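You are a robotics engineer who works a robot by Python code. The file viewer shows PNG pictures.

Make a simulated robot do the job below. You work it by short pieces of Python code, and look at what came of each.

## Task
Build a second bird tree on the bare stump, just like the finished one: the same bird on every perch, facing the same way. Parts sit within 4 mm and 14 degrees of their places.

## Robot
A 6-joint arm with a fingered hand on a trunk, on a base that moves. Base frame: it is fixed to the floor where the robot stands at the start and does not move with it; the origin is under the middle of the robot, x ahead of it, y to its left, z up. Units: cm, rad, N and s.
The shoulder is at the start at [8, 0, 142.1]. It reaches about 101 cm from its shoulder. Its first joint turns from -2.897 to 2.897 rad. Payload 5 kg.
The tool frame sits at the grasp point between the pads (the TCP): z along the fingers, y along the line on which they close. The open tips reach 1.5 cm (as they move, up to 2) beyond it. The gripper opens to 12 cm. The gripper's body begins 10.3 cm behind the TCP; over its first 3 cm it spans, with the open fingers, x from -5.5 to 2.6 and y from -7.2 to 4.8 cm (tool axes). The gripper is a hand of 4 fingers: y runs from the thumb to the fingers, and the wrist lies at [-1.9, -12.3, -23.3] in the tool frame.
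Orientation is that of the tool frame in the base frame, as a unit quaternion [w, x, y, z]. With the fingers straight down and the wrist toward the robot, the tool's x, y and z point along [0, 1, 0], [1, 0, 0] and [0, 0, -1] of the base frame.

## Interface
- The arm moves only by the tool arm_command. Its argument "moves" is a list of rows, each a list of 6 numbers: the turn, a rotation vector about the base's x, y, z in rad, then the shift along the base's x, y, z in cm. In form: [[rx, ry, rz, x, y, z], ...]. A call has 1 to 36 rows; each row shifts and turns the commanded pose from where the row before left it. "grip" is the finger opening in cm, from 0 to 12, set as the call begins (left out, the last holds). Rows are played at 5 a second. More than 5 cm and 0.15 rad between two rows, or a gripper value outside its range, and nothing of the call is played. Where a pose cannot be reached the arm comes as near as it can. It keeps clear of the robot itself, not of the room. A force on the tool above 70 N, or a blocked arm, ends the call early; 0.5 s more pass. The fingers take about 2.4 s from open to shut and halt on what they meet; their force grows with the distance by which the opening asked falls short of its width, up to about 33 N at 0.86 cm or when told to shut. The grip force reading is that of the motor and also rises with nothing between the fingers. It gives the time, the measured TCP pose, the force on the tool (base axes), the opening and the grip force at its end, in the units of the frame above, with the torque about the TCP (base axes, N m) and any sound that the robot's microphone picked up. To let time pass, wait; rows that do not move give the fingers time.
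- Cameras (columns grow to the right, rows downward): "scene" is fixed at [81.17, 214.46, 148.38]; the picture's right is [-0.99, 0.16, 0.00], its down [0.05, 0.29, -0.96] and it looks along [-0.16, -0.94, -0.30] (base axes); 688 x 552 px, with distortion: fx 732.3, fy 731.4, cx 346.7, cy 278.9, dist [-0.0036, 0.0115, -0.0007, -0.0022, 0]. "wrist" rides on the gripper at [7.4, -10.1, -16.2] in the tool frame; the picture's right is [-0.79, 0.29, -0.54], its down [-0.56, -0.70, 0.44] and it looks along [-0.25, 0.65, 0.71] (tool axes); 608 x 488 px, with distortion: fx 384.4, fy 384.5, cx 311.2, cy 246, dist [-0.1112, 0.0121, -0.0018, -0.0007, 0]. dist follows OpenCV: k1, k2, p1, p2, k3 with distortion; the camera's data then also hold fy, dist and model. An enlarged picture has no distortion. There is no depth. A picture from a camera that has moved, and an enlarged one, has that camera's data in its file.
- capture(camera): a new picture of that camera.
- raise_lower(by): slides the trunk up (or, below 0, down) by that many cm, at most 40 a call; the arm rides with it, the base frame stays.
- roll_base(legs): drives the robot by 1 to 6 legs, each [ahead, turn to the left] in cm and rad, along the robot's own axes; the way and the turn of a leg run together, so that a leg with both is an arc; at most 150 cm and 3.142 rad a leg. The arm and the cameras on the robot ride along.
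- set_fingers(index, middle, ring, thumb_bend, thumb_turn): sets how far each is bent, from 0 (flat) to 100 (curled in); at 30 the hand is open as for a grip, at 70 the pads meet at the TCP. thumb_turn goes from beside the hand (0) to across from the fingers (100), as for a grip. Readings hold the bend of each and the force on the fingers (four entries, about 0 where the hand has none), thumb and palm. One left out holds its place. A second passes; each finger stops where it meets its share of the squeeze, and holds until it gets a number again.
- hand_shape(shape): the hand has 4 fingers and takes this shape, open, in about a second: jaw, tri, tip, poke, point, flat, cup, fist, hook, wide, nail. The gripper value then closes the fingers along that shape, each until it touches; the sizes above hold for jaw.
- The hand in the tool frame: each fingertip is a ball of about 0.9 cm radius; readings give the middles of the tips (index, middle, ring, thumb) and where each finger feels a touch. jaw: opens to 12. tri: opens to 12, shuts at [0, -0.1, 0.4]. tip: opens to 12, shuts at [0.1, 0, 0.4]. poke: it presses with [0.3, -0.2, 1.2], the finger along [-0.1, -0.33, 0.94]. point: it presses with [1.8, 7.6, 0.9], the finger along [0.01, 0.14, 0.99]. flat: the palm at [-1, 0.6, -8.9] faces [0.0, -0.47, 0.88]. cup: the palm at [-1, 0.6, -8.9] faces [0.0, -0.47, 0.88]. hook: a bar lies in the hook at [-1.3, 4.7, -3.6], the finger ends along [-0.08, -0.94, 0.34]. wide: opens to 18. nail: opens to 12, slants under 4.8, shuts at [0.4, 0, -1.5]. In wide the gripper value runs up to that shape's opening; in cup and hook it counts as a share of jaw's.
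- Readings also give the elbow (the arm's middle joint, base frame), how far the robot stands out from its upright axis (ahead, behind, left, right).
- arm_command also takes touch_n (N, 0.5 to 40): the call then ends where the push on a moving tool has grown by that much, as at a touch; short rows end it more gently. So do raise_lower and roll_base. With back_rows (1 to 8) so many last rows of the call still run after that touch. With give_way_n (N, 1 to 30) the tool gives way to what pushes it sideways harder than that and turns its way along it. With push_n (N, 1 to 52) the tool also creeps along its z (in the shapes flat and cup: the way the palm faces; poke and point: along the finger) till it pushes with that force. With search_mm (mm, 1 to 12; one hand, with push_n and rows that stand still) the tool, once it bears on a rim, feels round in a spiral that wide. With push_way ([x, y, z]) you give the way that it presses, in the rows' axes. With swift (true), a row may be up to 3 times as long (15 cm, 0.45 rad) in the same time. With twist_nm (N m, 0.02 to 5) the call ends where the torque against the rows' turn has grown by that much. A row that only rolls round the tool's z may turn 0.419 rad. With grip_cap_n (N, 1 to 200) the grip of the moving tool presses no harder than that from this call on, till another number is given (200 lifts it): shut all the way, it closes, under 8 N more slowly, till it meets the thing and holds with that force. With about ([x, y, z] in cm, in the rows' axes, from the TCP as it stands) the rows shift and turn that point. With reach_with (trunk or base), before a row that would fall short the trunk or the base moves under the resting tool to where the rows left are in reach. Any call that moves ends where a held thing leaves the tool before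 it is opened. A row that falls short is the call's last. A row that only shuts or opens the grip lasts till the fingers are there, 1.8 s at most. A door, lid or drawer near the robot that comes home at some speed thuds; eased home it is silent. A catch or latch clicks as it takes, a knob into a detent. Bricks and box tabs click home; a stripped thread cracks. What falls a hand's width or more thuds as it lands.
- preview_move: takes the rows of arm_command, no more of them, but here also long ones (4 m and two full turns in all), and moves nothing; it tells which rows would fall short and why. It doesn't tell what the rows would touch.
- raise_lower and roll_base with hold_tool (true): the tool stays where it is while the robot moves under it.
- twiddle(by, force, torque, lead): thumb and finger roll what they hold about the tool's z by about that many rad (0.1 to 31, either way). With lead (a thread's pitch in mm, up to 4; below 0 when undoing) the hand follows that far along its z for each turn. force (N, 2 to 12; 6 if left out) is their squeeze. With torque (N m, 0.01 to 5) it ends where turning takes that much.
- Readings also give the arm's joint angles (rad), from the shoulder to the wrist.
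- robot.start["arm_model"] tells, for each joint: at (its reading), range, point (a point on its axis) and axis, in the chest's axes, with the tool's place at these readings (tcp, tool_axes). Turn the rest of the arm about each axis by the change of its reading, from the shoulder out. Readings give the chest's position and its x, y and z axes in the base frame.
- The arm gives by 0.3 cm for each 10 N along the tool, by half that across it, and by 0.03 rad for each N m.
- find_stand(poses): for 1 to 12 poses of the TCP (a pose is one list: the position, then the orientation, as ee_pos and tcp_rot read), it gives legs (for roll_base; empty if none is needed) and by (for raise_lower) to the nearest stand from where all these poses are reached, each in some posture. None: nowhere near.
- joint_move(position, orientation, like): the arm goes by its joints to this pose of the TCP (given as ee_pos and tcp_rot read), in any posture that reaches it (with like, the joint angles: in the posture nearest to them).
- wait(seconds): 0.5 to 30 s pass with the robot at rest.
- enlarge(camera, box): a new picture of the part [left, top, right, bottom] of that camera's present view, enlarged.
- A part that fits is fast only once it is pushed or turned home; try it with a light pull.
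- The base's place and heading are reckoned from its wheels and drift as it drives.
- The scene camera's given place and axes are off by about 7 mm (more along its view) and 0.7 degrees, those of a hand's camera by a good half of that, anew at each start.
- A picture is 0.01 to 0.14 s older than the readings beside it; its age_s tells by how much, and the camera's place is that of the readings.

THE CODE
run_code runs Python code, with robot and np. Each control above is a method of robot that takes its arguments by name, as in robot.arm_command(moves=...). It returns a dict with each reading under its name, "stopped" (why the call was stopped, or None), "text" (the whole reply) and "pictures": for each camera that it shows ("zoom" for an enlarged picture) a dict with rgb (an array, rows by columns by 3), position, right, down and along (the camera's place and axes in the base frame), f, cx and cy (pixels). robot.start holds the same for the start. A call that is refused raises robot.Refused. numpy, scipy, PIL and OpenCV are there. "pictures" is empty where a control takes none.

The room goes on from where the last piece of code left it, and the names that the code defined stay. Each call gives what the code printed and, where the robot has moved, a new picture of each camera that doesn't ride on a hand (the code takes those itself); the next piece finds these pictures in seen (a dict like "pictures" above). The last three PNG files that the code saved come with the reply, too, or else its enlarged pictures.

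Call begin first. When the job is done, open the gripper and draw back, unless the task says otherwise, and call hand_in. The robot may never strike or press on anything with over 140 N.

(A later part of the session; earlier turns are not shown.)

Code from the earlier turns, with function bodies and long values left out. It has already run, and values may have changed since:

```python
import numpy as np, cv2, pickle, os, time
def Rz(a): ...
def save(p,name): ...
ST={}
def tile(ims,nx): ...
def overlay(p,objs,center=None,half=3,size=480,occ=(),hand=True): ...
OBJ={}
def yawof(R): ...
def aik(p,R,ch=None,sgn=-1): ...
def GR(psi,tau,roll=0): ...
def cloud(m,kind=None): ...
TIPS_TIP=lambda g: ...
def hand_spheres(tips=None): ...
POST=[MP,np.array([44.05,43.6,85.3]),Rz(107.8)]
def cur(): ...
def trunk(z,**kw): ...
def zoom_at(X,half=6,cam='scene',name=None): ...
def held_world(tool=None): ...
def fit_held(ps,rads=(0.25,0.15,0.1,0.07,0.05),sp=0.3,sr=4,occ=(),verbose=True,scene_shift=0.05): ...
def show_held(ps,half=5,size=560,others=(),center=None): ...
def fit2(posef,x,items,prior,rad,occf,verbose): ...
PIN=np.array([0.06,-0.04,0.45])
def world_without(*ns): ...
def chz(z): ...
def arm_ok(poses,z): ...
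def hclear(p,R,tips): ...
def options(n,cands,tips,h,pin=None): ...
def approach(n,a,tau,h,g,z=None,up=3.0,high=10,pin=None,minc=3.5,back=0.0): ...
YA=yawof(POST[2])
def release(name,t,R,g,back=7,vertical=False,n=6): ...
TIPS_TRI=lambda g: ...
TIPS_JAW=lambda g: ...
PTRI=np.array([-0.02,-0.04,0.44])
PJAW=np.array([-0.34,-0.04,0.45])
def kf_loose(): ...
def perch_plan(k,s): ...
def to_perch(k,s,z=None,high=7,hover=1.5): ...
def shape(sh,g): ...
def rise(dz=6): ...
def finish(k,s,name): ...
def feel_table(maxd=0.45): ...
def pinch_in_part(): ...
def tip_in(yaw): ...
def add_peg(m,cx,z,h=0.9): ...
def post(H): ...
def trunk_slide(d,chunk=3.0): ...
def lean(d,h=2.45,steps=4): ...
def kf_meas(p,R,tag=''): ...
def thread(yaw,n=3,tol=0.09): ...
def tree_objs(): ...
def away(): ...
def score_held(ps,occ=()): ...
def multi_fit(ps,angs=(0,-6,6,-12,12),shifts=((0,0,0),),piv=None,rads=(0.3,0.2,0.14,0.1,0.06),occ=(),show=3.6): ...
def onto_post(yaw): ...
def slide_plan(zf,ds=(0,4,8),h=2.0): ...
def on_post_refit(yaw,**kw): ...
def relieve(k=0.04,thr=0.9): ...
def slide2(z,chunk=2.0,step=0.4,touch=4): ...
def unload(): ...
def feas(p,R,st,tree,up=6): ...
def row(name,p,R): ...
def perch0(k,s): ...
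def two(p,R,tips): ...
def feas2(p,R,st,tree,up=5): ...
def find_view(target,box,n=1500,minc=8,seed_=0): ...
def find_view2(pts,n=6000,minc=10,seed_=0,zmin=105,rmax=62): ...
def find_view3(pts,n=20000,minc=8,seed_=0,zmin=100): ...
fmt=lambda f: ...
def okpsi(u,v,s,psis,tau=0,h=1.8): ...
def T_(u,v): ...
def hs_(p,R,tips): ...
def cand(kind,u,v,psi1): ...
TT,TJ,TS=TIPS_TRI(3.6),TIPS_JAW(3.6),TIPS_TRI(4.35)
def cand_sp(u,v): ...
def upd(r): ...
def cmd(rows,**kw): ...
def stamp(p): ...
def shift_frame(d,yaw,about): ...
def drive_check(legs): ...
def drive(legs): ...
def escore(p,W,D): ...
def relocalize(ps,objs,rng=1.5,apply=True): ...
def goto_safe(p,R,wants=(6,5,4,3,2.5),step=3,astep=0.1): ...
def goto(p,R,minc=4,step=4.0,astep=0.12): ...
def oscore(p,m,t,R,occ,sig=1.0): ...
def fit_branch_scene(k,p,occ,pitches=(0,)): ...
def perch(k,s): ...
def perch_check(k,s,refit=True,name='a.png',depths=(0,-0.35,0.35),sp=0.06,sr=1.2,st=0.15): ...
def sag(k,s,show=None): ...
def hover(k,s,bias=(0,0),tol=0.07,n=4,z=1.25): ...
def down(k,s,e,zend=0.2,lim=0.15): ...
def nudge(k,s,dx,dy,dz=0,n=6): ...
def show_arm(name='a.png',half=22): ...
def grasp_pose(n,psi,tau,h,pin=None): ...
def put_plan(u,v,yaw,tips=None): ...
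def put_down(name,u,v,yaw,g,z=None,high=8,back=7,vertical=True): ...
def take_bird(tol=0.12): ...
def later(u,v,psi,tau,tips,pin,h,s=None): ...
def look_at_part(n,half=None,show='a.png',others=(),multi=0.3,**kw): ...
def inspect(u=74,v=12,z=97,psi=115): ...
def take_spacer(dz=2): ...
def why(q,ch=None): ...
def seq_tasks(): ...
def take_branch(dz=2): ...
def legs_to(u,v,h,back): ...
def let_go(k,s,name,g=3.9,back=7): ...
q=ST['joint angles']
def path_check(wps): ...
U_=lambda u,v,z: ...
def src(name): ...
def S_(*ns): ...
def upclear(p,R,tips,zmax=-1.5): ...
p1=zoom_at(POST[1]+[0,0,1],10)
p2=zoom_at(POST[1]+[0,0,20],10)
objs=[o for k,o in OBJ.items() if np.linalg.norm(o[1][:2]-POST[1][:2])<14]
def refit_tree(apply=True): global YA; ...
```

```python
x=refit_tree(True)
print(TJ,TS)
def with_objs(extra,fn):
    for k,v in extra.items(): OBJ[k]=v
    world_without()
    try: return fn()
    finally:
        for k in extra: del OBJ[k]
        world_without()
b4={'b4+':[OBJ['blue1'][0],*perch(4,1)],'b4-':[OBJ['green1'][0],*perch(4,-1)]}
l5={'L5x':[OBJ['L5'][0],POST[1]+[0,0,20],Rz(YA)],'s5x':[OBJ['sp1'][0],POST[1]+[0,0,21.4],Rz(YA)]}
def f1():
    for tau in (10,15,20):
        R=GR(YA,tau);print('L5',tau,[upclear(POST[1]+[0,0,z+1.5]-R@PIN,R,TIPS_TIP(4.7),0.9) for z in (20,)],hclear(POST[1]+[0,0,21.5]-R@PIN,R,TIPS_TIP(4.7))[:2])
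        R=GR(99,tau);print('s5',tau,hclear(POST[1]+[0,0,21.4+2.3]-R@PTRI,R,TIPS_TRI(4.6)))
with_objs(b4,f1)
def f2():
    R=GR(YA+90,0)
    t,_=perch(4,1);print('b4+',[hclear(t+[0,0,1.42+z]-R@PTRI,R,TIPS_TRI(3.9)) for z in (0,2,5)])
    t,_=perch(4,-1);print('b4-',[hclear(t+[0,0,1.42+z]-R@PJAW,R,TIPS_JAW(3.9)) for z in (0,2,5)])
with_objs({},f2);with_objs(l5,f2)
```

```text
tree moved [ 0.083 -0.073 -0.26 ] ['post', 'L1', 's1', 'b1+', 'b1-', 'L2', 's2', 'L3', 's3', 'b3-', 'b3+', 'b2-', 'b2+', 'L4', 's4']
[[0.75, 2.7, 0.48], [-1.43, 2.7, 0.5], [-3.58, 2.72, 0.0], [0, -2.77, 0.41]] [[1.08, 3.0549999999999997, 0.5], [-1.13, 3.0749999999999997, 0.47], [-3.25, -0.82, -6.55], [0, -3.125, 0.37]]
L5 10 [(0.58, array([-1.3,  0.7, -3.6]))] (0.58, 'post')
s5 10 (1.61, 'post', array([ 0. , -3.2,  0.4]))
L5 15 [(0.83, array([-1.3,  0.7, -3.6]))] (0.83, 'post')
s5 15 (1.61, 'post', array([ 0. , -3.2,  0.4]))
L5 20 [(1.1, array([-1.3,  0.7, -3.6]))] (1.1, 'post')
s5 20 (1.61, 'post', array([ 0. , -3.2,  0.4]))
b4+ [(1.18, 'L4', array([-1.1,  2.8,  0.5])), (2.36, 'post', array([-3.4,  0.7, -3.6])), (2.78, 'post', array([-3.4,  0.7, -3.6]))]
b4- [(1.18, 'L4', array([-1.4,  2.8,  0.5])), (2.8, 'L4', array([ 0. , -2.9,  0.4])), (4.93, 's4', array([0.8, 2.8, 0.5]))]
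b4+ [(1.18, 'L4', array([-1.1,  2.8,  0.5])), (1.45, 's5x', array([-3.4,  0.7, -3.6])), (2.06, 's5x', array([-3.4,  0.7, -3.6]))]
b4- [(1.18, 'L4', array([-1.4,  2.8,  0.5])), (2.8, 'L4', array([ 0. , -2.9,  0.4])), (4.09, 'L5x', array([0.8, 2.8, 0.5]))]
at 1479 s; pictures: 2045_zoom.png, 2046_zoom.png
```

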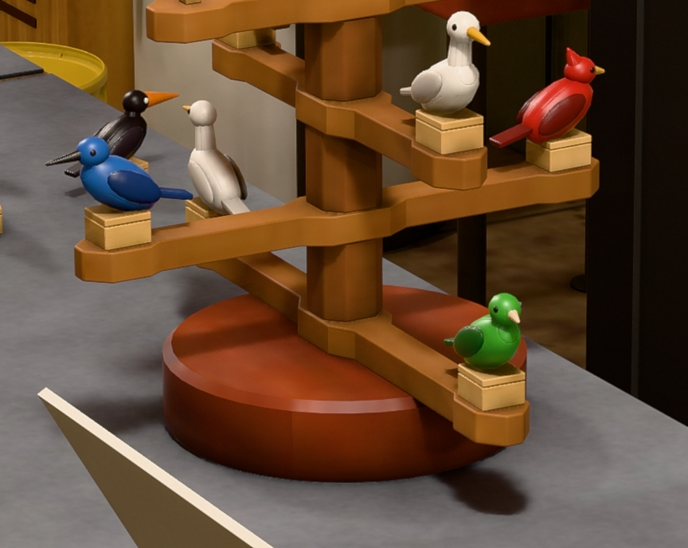

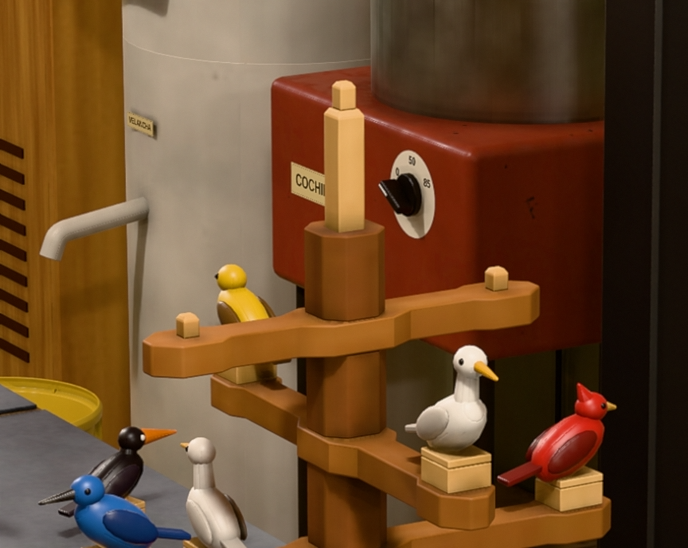

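```python
from scipy.spatial import cKDTree as _KD
def dist_to(objs,p,R,tips):
    X=np.vstack([cloud(o[0])@o[2].T+o[1] for o in objs]);S=hand_spheres(tips).copy();S0=S.copy();S[:,:3]=S[:,:3]@R.T+p;d=_KD(X).query(S[:,:3])[0]-S[:,3];k=d.argmin();return round(float(d[k]),2),S0[k,:3].round(1)
for tau in (10,15,20):
    R=GR(YA,tau);print('L5',tau,[dist_to([o],POST[1]+[0,0,21.5]-R@PIN,R,TIPS_TIP(4.7)) for o in b4.values()])
    R=GR(99,tau);print('s5',tau,[dist_to([o],POST[1]+[0,0,23.7]-R@PTRI,R,TIPS_TRI(4.7)) for o in b4.values()])
options('blue1',[(0,0),(0,-5),(0,5)],TT,1.42,PTRI)
options('green1',[(180,0),(180,5)],TJ,1.42,PJAW)
for n,a,pin in (('blue1',0,PTRI),('green1',180,PJAW)):
    p,R=grasp_pose(n,yawof(OBJ[n][2])+a,0,1.42,pin)
    for z in (155.7,150,145,140): print(n,z,[arm_ok([(p+[0,0,h],R)],z) for h in (0,3,5,6.5,8)])
```

```text
L5 10 [(2.55, array([ 0. , -3.3,  0.4])), (2.55, array([0.2, 3.2, 0.5]))]
s5 10 [(4.27, array([ 0. , -3.3,  0.4])), (4.29, array([1.1, 3.2, 0.5]))]
L5 15 [(2.55, array([ 0. , -3.3,  0.4])), (2.56, array([0.2, 3.2, 0.5]))]
s5 15 [(4.28, array([ 0. , -3.3,  0.4])), (4.25, array([-1.1,  3.2,  0.5]))]
L5 20 [(2.55, array([ 0. , -3.3,  0.4])), (2.57, array([0.2, 3.2, 0.5]))]
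s5 20 [(4.28, array([ 0. , -3.3,  0.4])), (4.17, array([-1.1,  3.2,  0.5]))]
blue1 a 0 psi 13 tau 0 hand (4.96, 'L4') [ -1.9 -12.3 -23.3] trunk None
blue1 a 0 psi 13 tau -5 hand (5.93, 'L4') [ -1.9 -12.3 -23.3] trunk None
blue1 a 0 psi 13 tau 5 hand (4.24, 'L4') [ -1.9 -12.3 -23.3] trunk (155.7, 3.8, 0.12)
green1 a 180 psi 8 tau 0 hand (1.7, 'red2') [-3.6  3.1 -0.4] trunk None
green1 a 180 psi 8 tau 5 hand (1.51, 'red2') [-3.6  3.5 -0.8] trunk (155.7, 9.5, 0.08)
blue1 155.7 [None, (6.406116817108573, 0.3102602522644895), (7.891693449316743, 0.2282282208225046), (8.35961264908249, 0.1750634461055136), (8.782631496354977, 0.12637424681428633)]
blue1 150 [(3.8092027214831186, 0.20275425598587615), (5.502914894144273, 0.10482525221915528), None, None, None]
blue1 145 [None, None, None, None, None]
blue1 140 [None, None, None, None, None]
green1 155.7 [(10.741448982151336, 0.28362472436848374), (12.049104925886446, 0.1955061047124167), (13.099420913412484, 0.14073250053484165), (13.9654657984562, 0.10123452120286691), (14.335472017237421, 0.06287722965740339)]
green1 150 [(10.520115878540327, 0.12214746835926871), None, None, None, None]
green1 145 [None, None, None, None, None]
green1 140 [None, None, None, None, None]
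at 1479 s; pictures: none, as the robot has not moved
```

```python
S_('why','qok','margin','descend','recenter','close3','lift_bird','unload')
n='blue1'
for tau in (0,3):
  p,R=grasp_pose(n,yawof(OBJ[n][2]),tau,1.42,PTRI)
  for z in (155.7,154.5,153,152):
    print(tau,z,[(lambda o:o and (round(o[0],1),round(o[1],2)))(arm_ok([(p+[0,0,h],R)],z)) for h in (-0.3,0,3,5,6.5,8)])
p,R=grasp_pose(n,yawof(OBJ[n][2]),0,1.42,PTRI);q=aik(p,R,chz(155.7));print(q,why(q))
```

```text
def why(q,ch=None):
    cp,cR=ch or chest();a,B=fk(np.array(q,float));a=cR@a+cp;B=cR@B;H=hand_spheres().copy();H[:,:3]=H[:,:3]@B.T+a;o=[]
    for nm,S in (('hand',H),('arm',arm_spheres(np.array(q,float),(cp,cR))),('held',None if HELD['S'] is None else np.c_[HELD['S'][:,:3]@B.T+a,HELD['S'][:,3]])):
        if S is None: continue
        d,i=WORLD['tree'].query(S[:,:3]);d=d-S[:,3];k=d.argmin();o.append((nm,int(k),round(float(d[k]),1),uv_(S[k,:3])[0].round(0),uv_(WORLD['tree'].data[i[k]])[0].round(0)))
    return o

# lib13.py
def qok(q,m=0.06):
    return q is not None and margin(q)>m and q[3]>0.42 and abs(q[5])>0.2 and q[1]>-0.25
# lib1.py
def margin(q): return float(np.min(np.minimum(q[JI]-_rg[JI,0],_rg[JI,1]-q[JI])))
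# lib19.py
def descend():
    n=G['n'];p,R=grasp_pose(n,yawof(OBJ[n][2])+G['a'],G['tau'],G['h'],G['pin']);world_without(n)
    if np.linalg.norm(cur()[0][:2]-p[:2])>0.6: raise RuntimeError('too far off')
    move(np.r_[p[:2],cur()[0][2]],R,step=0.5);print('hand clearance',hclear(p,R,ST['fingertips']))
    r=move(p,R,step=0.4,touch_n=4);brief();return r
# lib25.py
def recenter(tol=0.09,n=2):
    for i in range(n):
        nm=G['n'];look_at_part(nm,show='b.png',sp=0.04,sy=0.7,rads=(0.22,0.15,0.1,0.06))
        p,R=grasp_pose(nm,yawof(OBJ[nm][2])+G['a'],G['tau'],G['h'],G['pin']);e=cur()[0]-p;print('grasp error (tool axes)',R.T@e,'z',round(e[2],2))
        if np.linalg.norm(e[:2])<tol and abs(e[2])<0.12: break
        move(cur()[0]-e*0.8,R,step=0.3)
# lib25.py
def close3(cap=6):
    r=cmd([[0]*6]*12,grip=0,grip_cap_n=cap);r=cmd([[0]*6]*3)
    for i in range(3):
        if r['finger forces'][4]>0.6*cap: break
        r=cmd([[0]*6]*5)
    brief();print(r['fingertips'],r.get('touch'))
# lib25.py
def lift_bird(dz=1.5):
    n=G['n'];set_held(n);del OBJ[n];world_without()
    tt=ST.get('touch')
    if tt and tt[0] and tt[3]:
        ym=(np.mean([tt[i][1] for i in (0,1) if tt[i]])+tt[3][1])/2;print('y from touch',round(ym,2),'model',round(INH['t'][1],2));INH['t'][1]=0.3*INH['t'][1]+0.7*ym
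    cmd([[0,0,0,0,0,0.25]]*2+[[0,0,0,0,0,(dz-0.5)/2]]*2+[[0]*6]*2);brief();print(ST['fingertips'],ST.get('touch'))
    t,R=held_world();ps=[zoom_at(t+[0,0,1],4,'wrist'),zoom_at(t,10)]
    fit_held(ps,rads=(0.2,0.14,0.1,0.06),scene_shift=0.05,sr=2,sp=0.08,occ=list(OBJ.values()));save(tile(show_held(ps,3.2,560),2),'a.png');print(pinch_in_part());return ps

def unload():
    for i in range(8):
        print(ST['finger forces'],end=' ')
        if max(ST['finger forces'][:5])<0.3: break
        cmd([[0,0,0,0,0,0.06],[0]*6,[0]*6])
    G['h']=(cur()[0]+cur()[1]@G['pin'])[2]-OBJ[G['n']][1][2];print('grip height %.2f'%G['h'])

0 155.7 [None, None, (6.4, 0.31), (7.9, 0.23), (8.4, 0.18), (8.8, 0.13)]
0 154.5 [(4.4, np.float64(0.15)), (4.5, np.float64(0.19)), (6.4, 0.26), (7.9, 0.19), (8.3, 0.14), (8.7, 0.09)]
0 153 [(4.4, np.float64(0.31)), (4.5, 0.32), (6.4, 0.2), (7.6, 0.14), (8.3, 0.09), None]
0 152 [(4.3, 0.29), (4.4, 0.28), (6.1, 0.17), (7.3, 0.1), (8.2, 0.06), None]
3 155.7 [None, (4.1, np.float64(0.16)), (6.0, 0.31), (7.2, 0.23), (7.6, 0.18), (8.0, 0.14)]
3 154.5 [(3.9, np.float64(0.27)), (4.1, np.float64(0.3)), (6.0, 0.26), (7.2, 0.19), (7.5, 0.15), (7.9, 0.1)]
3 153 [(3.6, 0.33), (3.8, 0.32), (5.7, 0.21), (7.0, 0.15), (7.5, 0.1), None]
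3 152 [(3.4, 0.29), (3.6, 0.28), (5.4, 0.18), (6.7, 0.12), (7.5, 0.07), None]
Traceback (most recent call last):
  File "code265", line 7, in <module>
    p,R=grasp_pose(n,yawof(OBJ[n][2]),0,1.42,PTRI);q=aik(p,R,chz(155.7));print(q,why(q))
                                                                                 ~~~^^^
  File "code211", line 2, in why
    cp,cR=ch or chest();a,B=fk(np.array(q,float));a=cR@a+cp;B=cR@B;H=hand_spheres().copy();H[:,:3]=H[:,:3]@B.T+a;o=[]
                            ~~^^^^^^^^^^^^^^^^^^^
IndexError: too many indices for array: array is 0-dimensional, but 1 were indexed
at 1479 s; pictures: none, as the robot has not moved
```

```python
shape('tri',3.6)
ps=approach('blue1',0,0,1.42,3.6,z=154,up=5,high=6.2,pin=PTRI);print(OBJ['blue1'][1],yawof(OBJ['blue1'][2]),ST['chest position'],ST['joint angles'])
```

```text
hand tri 3.63 [58.0, 58.0, 95.0, 58.0, 100.0] [[1.09, 2.73, 0.51], [-1.07, 2.72, 0.35], [-3.3, -0.79, -6.51], [0.0, -2.74, 0.29]]
path clearance 6.7 [array([62., 27., 92.])]
way down (5.441859737181025, 'table')
blue1 scores [0.78] [0.72, 0.84] moved [-0.013 -0.055 -0.015] -0.6 tool [ 0.088  0.09  -0.024]
[62.119 26.735 81.843] 12.123609877181238 [16.075, -10.923, 154.16] [-0.489, 0.536, 0.0, 0.88, -0.497, -1.831, 2.25]
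at 1489 s; pictures: scene, a.png
```

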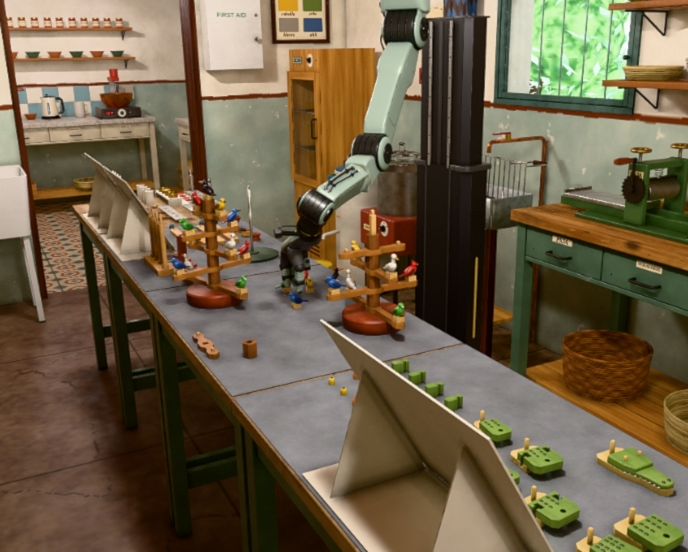

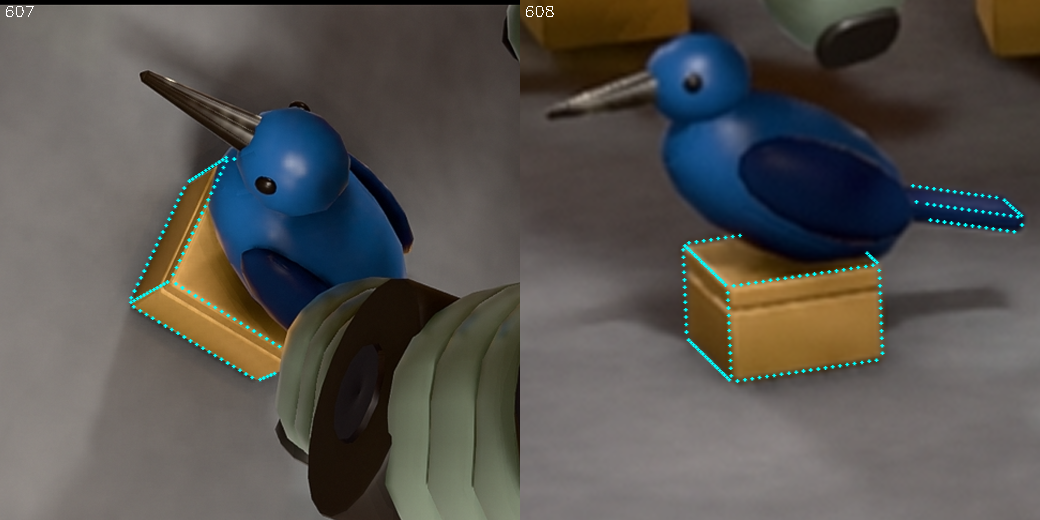

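```python
print(take_bird())
```

```text
hand clearance (5.01, 'L4', array([ -1.9, -12.3, -23.3]))
t 1492.8 pos [62.164, 26.59, 83.71] F [-1.19, 1.01, -0.2] T [-0.01, 0.0, 0.02] open 3.65 gf 0.0 ff [0.1, 0.0, 0.0, 0.0, 0.1, 0.0] stop None
blue1 scores [0.66, 0.51, 0.5, 0.57, 0.58, 0.48, 0.54, 0.62, 0.51] [0.62, 0.71] moved [-0.01   0.004  0.003] -0.3 tool [ 0.037 -0.055  0.041]
grasp error (tool axes) [ 0.031  0.073 -0.036] z 0.04
[0.1, 0.0, 0.0, 0.0, 0.1, 0.0]
t 1496.7 pos [62.154, 26.6, 83.75] F [1.3, 0.39, -0.3] T [0.02, -0.0, -0.04] open 1.62 gf 5.4 ff [3.1, 1.4, 0.1, 0.0, 4.5, 0.0] stop None
[[1.12, 1.44, 0.53], [-1.05, 1.69, 0.37], [-3.21, -0.59, -7.55], [-0.03, -2.01, 0.33]] [[0.99, 0.74, 0.54], [-0.82, 0.95, 0.37], None, [0.12, -1.11, 0.34]]
y from touch -0.13 model -0.11
t 1498.0 pos [62.121, 26.31, 85.38] F [-0.4, 0.3, 0.5] T [0.04, 0.01, -0.02] open 1.62 gf 5.2 ff [3.1, 1.3, 0.0, 0.0, 4.5, 0.0] stop None
[[1.12, 1.44, 0.53], [-1.05, 1.69, 0.37], [-3.21, -0.59, -7.55], [-0.03, -2.01, 0.33]] [[1.05, 0.75, 0.5], [-0.79, 1.02, 0.4], None, [0.07, -1.25, 0.39]]
   fit [(611, 56, 57, 1.06), (612, 90, 122, 0.64)]
held: change [-0.     0.02  -0.02   0.702  0.175 -7.088] scene shift [-0.021  0.001  0.002] | in tool [-0.047 -0.12   1.876] | world [62.106 26.736 83.367] yaw 18.87 tilt [ 0.049 -0.715]
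[array([ 0.994, -0.975,  1.384]), array([-0.865, -1.027,  1.492]), array([0.255, 1.127, 1.471])]
True
at 1498 s; pictures: scene, b.png, a.png
```

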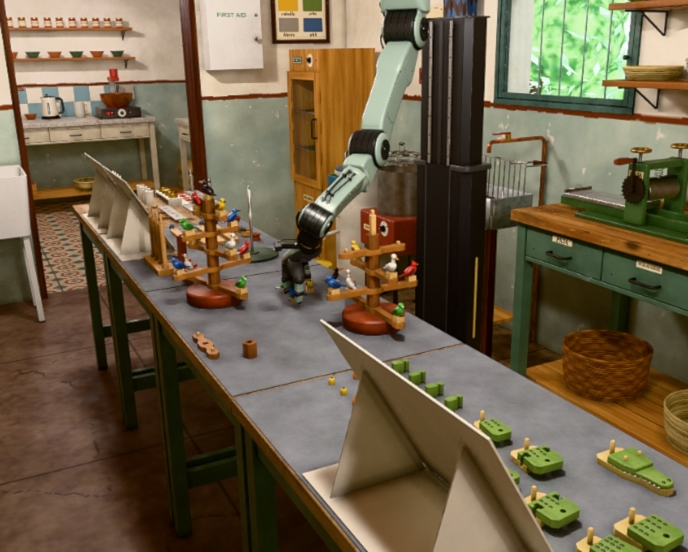

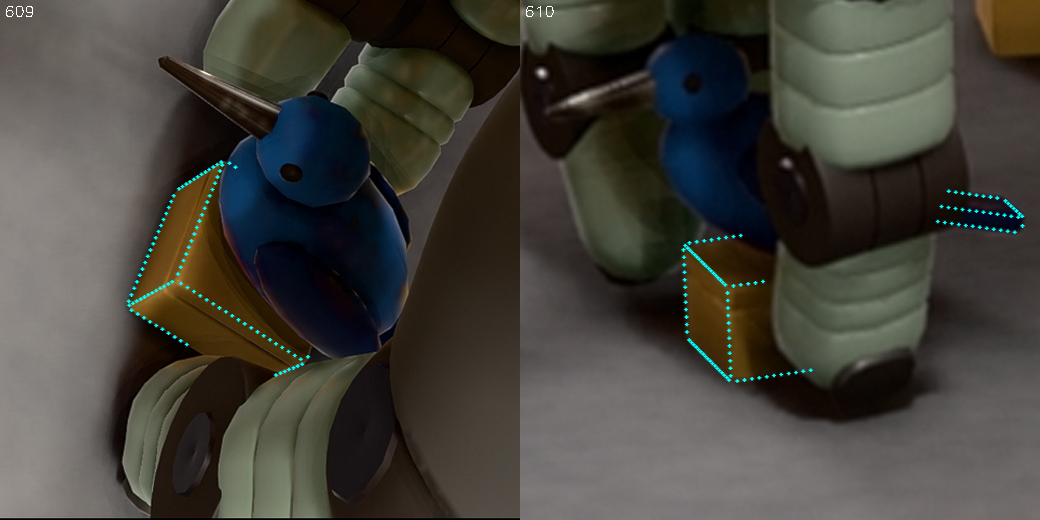

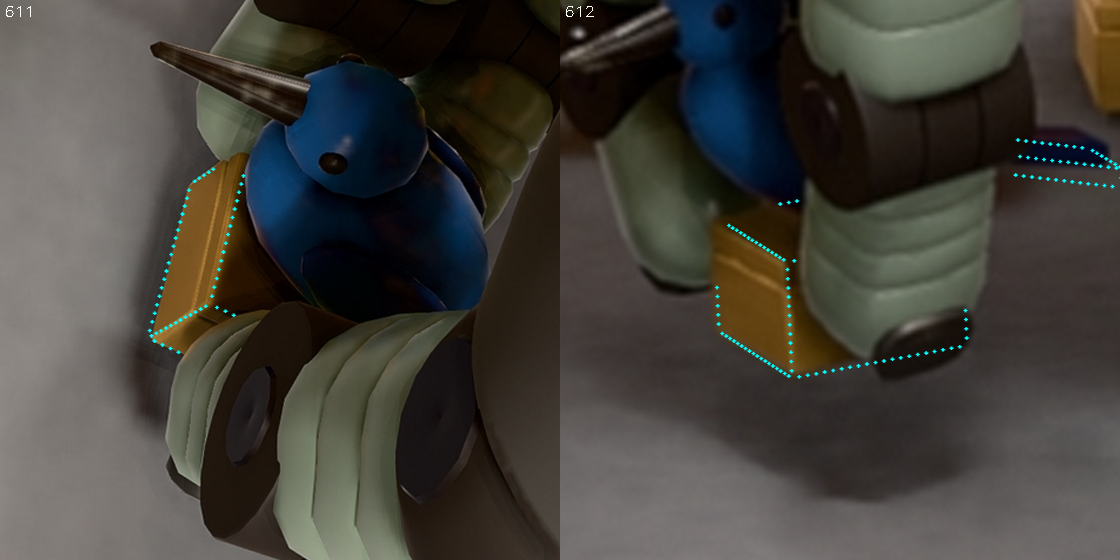

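```python
rise(4);trunk(155.7)
inspect(60,3,97,115)
print(ST['finger forces'],ST['fingertips'])
```

```text
path clearance 6.7 [array([63., 29., 94.]), array([56., 21., 97.])]
[(np.float64(0.87), 0), (np.float64(0.8), -0.3), (np.float64(0.59), 0.3)] [ 0.05  0.   -0.03  1.14 -0.18 -4.31 -0.07 -0.03  0.14] [-0.002 -0.137  1.841] [array([ 0.804, -0.945,  1.329]), array([-1.069, -0.932,  1.486]), array([0.264, 1.049, 1.426])]
[3.0, 1.4, 0.0, 0.1, 4.3, 0.0] [[1.22, 1.39, 0.51], [-1.27, 1.75, 0.45], [-3.28, -0.69, -7.43], [0.0, -2.01, 0.37]]
at 1509 s; pictures: scene, a.png
```

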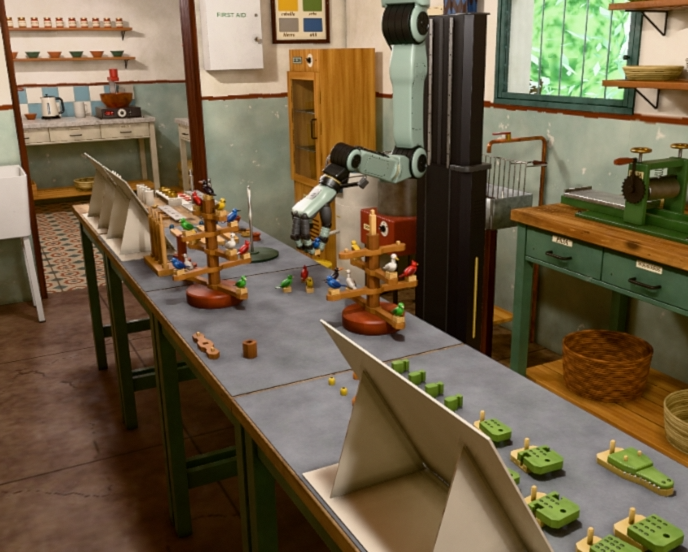

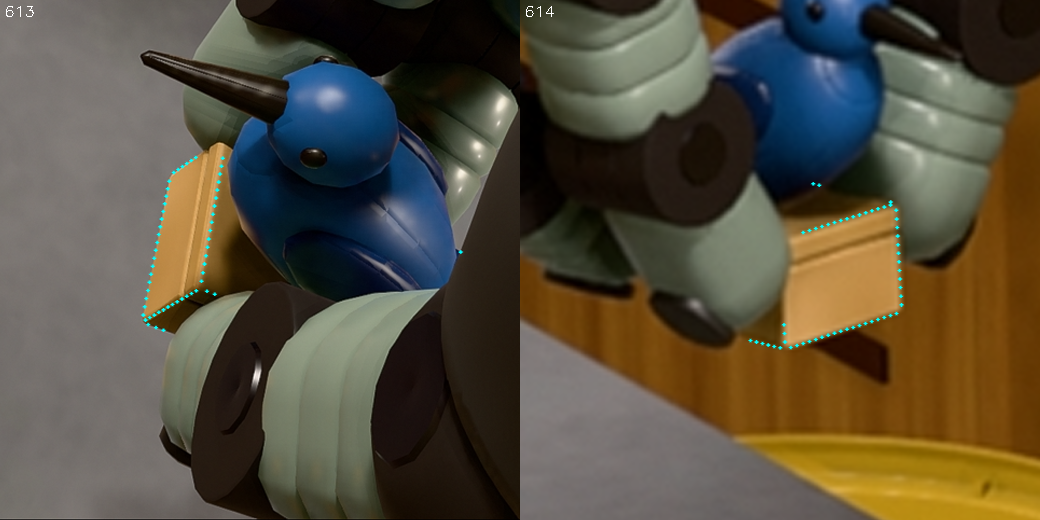

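```python
upd(robot.wait(seconds=3))
t,R=held_world();ps=[zoom_at(t+[0,0,1],4,'wrist'),zoom_at(t,10)]
fit_held(ps,rads=(0.2,0.14,0.1,0.06),scene_shift=0.2,sr=3,sp=0.1,occ=list(OBJ.values()));save(tile(show_held(ps,3.2,560),2),'a.png');print(pinch_in_part(),ST['finger forces'],ST['fingertips'])
perch_plan(4,1)
```

```text
fit [(615, 58, 58, 0.22), (616, 57, 57, 0.23)]
held: change [ 0.011 -0.006 -0.024  0.573 -0.115  0.353] scene shift [-0.059 -0.027  0.119] | in tool [ 0.007 -0.152  1.816] | world [55.907 21.359 95.175] yaw 125.42 tilt [2.133 1.095]
[array([ 0.818, -0.941,  1.384]), array([-1.045, -0.94 ,  1.542]), array([0.323, 1.026, 1.382])] [3.0, 1.4, 0.1, 0.0, 4.3, 0.0] [[1.22, 1.39, 0.51], [-1.27, 1.75, 0.45], [-3.28, -0.69, -7.43], [0.0, -2.01, 0.37]]
psi -174 hand [(0.54, 'L4'), (1.67, 'L4'), (2.23, 'post'), (4.21, 'post')]
trunk (155.7, 16.1, 0.38)
at 1512 s; pictures: scene, a.png
```

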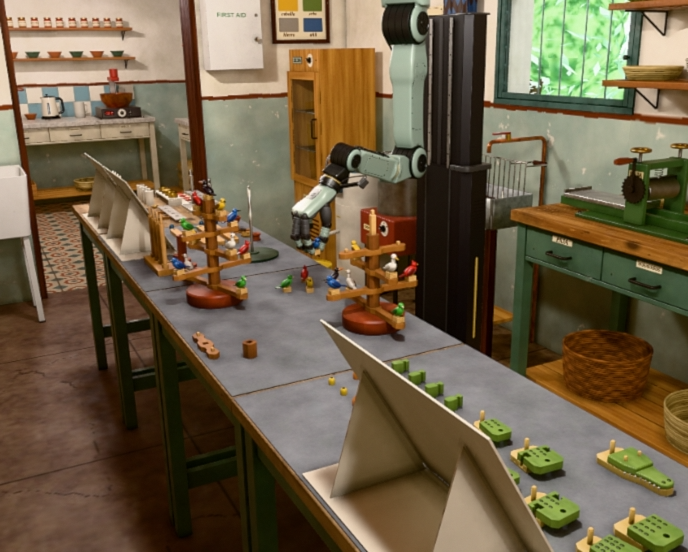

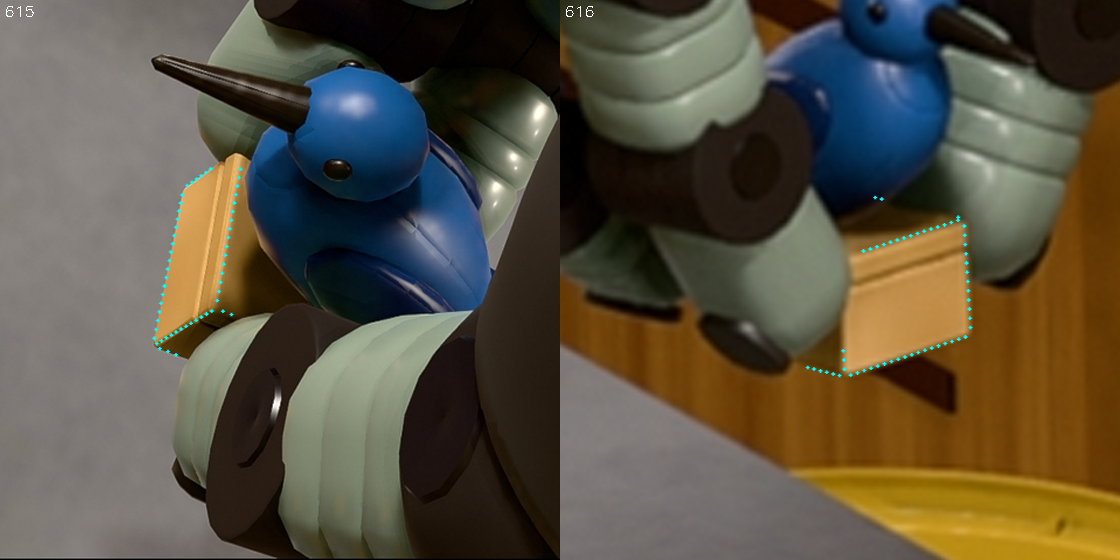

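```python
to_perch(4,1,155.7);ps=perch_check(4,1)
```

```text
path clearance 2.5 [array([ 41.,  40., 119.]), array([ 37.,  42., 111.])]
branch pitch -0.29 dyaw -0.21 shift [ 0.039 -0.023  0.027] score 0.63
scores [np.float64(0.65), np.float64(0.55), np.float64(0.41)] [0.58, 0.75, 0.59, 0.68] in-hand [ 0.03  0.01  0.01  0.02 -2.36 -0.45] tool [-0.24   0.123  0.042] 
 offset in perch axes [ 0.19  -0.2    1.439] dyaw 0.3 tilt [-2.3 -0.2]
at 1521 s; pictures: scene, a.png
```

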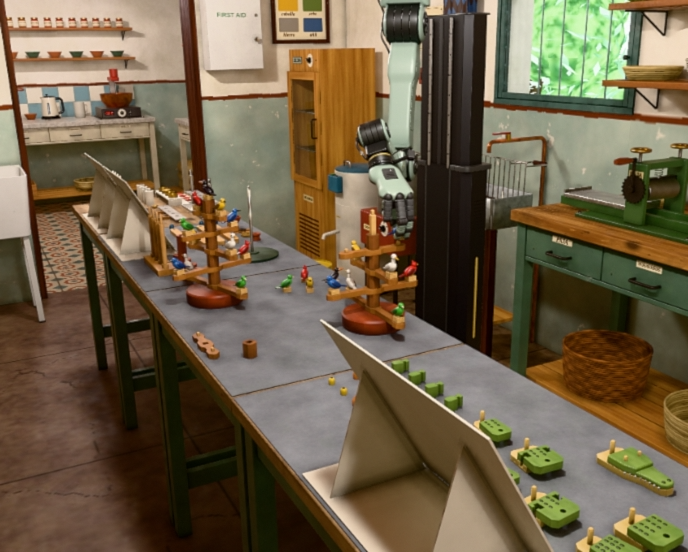

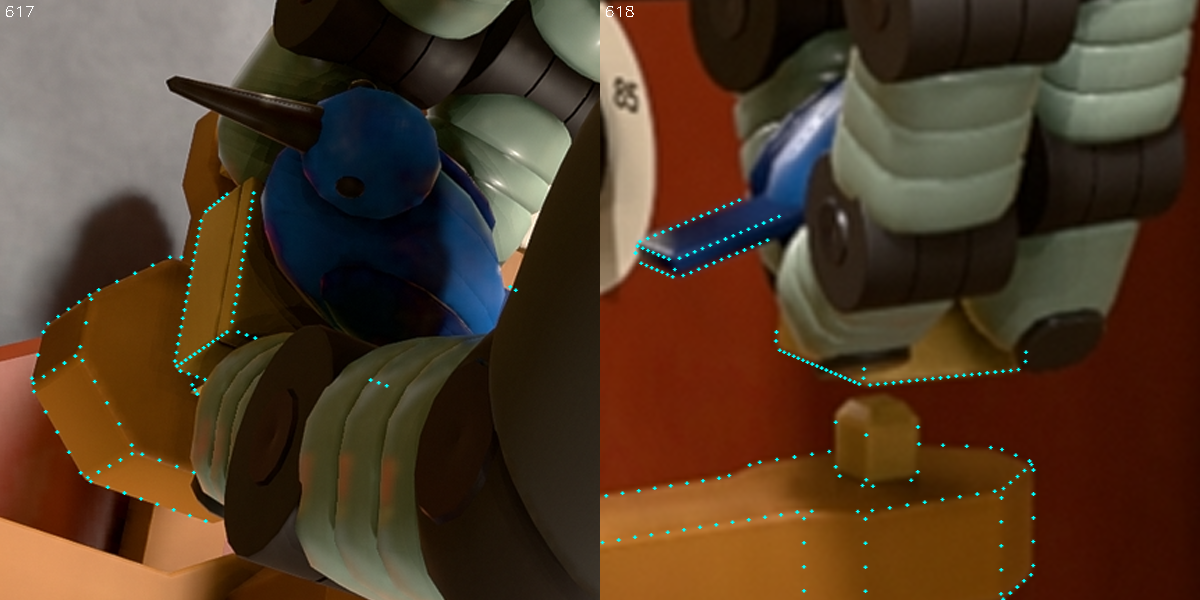

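```python
e=hover(4,1,(0.03,0));print(e)
```

```text
scores [np.float64(0.68)] [0.6, 0.82, 0.6, 0.69] in-hand [-0.04 -0.03 -0.02  0.16  1.75 -1.72] tool [-0.027  0.01   0.063] 
 offset in perch axes [0.05  0.02  1.327] dyaw 1.7 tilt [1.7 0.3]
[0.02  0.02  0.077]
at 1522 s; pictures: scene, b.png
```

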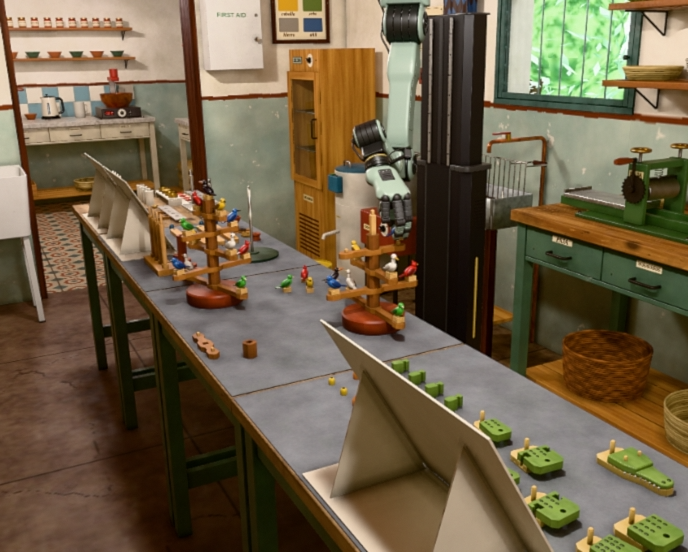

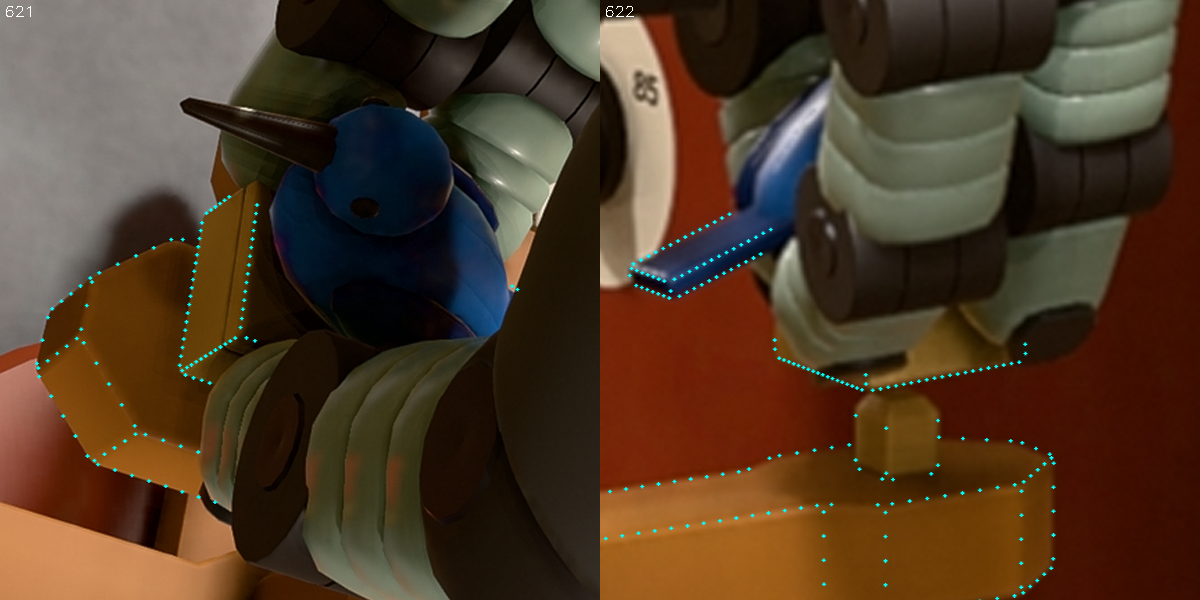

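```python
print(ST['finger forces'],ST['fingertips'],ST.get('touch'))
e=hover(4,1,(0.03,0));print(e,ST['finger forces'],ST['fingertips'],pinch_in_part())
```

```text
[3.1, 1.2, 0.0, 0.0, 4.2, 0.0] [[1.07, 1.3, 0.45], [-1.27, 1.75, 0.45], [-3.34, -0.78, -7.47], [-0.13, -1.97, 0.25]] [[1.01, 0.61, 0.48], [-0.83, 0.97, 0.33], None, [0.18, -1.17, 0.41]]
scores [np.float64(0.69)] [0.58, 0.83, 0.58, 0.76] in-hand [ 0.02  0.02 -0.01 -0.21  0.04  0.65] tool [0.006 0.017 0.046] 
 offset in perch axes [ 0.036 -0.041  1.303] dyaw -0.7 tilt [ 0.1 -0.2]
[ 0.006 -0.041  0.053] [3.0, 1.4, 0.0, 0.0, 4.3, 0.1] [[1.17, 1.32, 0.56], [-1.27, 1.75, 0.45], [-3.34, -0.78, -7.47], [-0.01, -2.08, 0.41]] [array([ 0.861, -0.926,  1.362]), array([-1.004, -0.94 ,  1.412]), array([0.286, 1.008, 1.294])]
at 1522 s; pictures: scene, b.png
```

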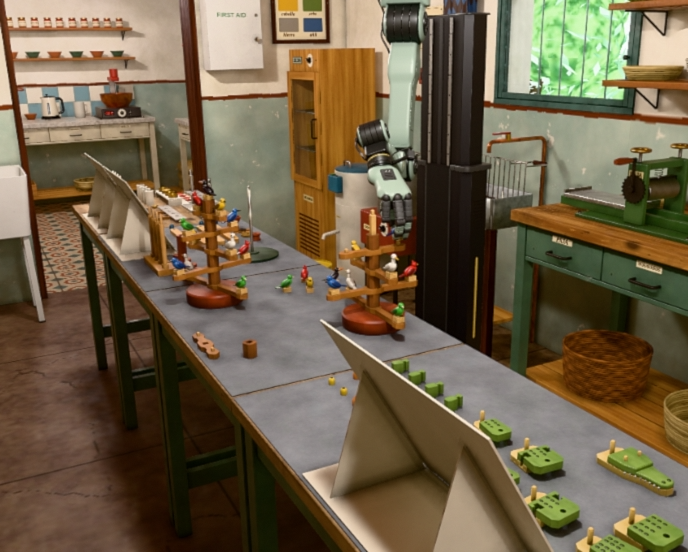

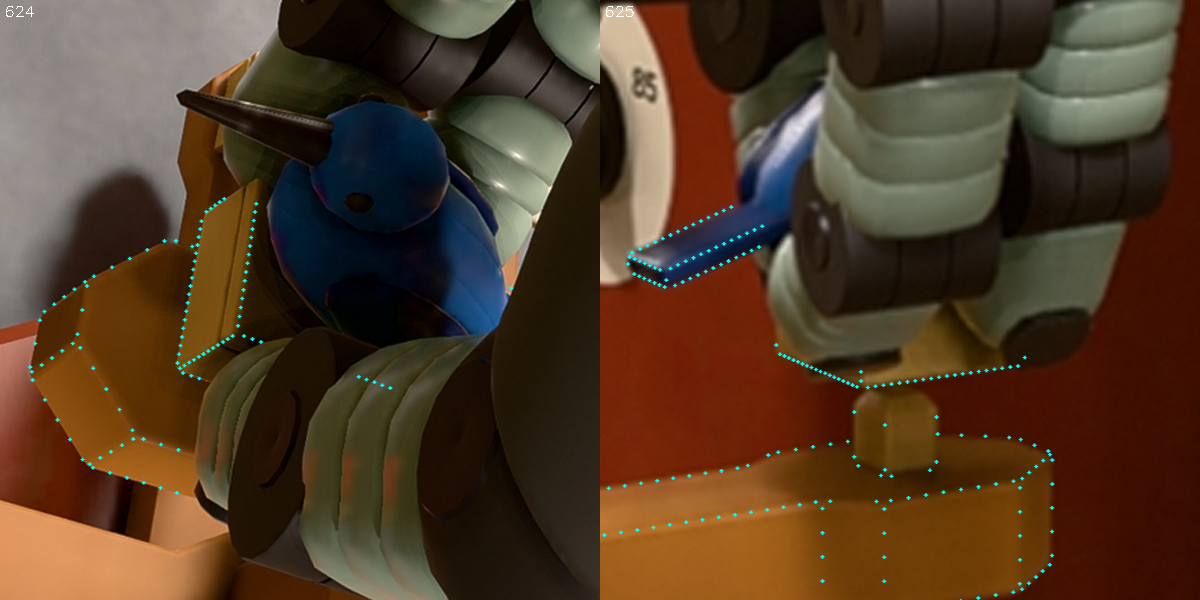

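```python
print(down(4,1,e))
```

```text
z 0.88 F perch [-0.   0.1 -0.3] sag (0.0, 0.03, 0.63) [3.2, 1.4, 4.0]
z 0.71 F perch [ 0.   0.3 -0.3] sag (-0.0, -0.33, 0.63) [3.1, 1.4, 4.0]
z 0.54 F perch [ 0.1 -0.1 -0.3] sag (-0.01, -0.41, 0.63) [3.1, 1.3, 4.1]
z 0.37 F perch [-0.1 -0.3  0. ] sag (0.0, 0.03, 0.63) [3.1, 1.3, 4.1]
z 0.20 F perch [ 0.3 -0.  -0.2] sag (-0.0, -0.05, 0.62) [3.1, 1.4, 4.1]
True
at 1529 s; pictures: scene, a.png
```

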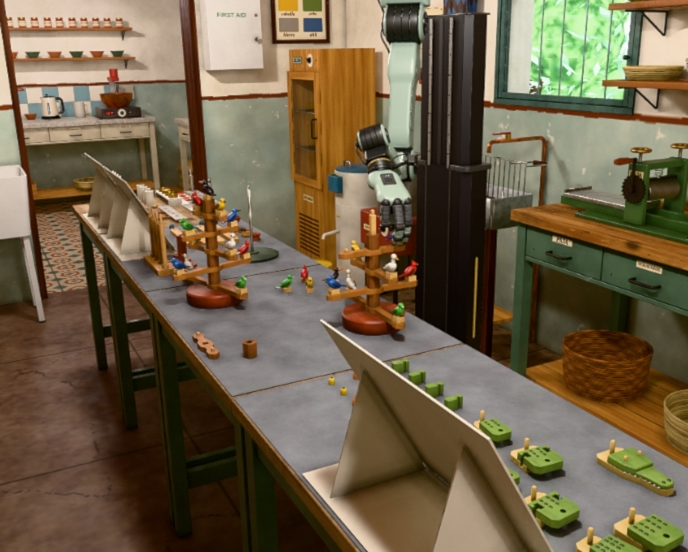

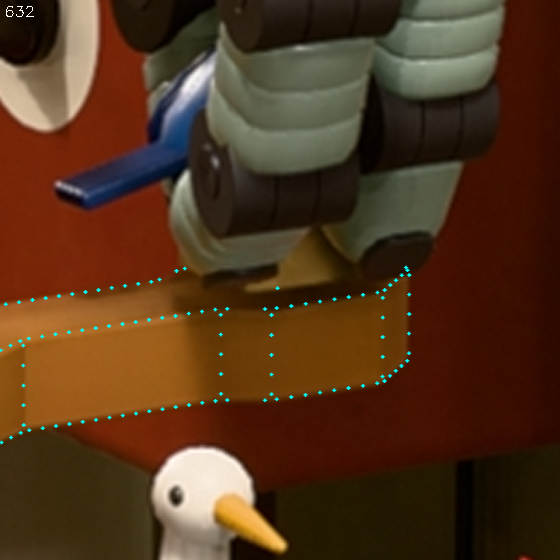

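```python
nudge(4,1,0,0,-0.1);let_go(4,1,'b4+',g=3.9)
```

```text
z 0.09 F perch [ 0.  -0.2 -0. ] sag (-0.0, -0.08, 0.61)
hand tri 3.86 [57.0, 57.0, 95.0, 57.0, 100.0] [[1.19, 2.97, 0.54], [-1.25, 2.76, 0.56], [-3.34, -0.79, -6.63], [0.0, -2.92, 0.37]]
t 1535.7 pos [37.445, 41.556, 111.21] F [0.3, 0.1, -1.1] T [0.03, -0.02, 0.04] open 3.86 gf 0.0 ff [0.0, 0.0, 0.0, 0.1, 0.0, 0.0] stop None
branch pitch -0.23 dyaw -0.23 shift [ 0.035 -0.026  0.034] score 0.65
b4+ scores [0.81] [0.78, 0.84] moved [0.002 0.014 0.02 ] 0.7 tool [-0.092  0.133  0.132]
seated at [-0.006 -0.013  0.02 ] dyaw 0.9
at 1536 s; pictures: scene, a.png
```

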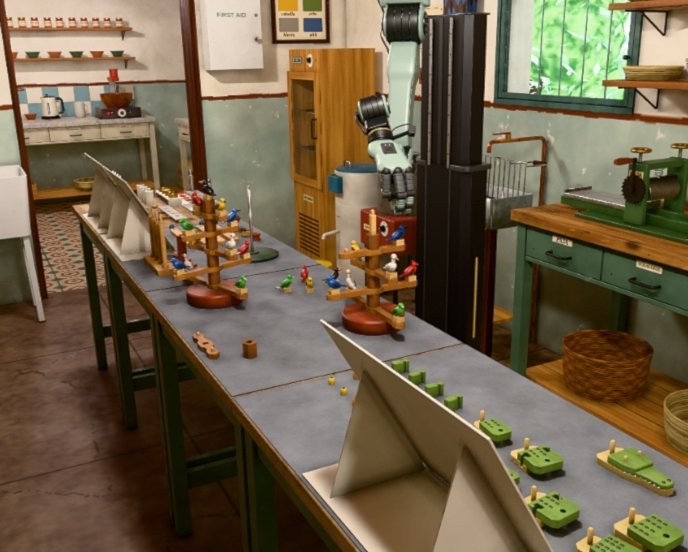

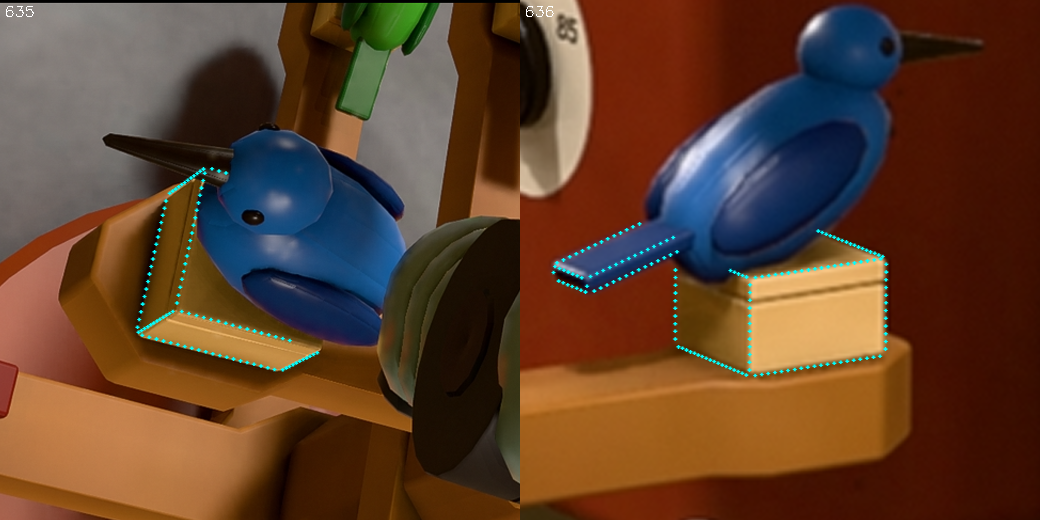

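```python
rise(5);shape('jaw',3.6)
ps=approach('green1',180,0,1.42,3.6,z=155.7,up=5,high=6.5,pin=PJAW);print(OBJ['green1'][1],yawof(OBJ['green1'][2]),ST['chest position'],ST['joint angles'])
```

```text
hand jaw 3.59 [57.0, 58.0, 58.0, 58.0, 100.0] [[0.69, 2.73, 0.48], [-1.42, 2.71, 0.52], [-3.46, 2.85, 0.01], [0.0, -2.76, 0.25]]
path clearance 3.0 [array([ 51.,  36., 116.]), array([64., 12., 90.])]
Traceback (most recent call last):
  File "code275", line 2, in <module>
    ps=approach('green1',180,0,1.42,3.6,z=155.7,up=5,high=6.5,pin=PJAW);print(OBJ['green1'][1],yawof(OBJ['green1'][2]),ST['chest position'],ST['joint angles'])
  File "code174", line 22, in goto
    def goto(p,R,minc=4,step=4.0,astep=0.12): return goto_safe(p,R,(max(6,minc),minc),step,astep)
                                                     ~~~~~~~~~^^^^^^^^^^^^^^^^^^^^^^^^^^^^^^^^^^^
  File "code174", line 19, in goto_safe
    if best[0]<wants[-1]: raise RuntimeError('no good path')
                          ^^^^^^^^^^^^^^^^^^^^^^^^^^^^^^^^^^
RuntimeError: no good path
at 1542 s; pictures: scene
```

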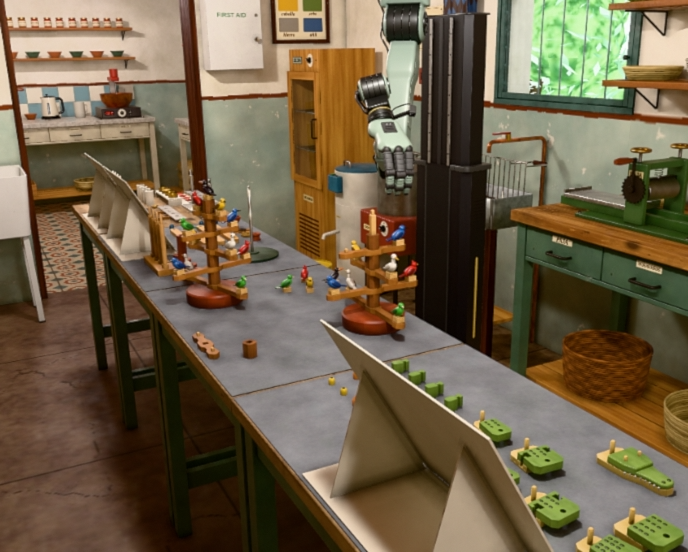

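```python
goto(Rz(18)@np.array([62,2,100]),GR(100,0),minc=4)
ps=approach('green1',180,0,1.42,3.6,z=155.7,up=5,high=6.5,pin=PJAW,minc=2.8);print(OBJ['green1'][1],yawof(OBJ['green1'][2]),ST['chest position'],ST['joint angles'])
```

```text
path clearance 6.7 [array([ 43.,  42., 123.]), array([ 58.,  21., 100.])]
path clearance 99.0 [array([66., 20., 99.]), array([64., 12., 90.])]
way down (5.059580755962299, 'parts')
green1 scores [0.72, 0.7, 0.79, 0.8, 0.48, 0.78, 0.8, 0.49, 0.72] [0.76, 0.83] moved [-0.006  0.016  0.003] -0.2 tool [ 0.031  0.083 -0.122]
[63.205 11.878 81.884] -172.64028140969447 [16.184, -10.944, 155.74] [-0.265, 0.262, 0.0, 1.265, -0.557, -1.869, 2.07]
at 1553 s; pictures: scene, a.png
```

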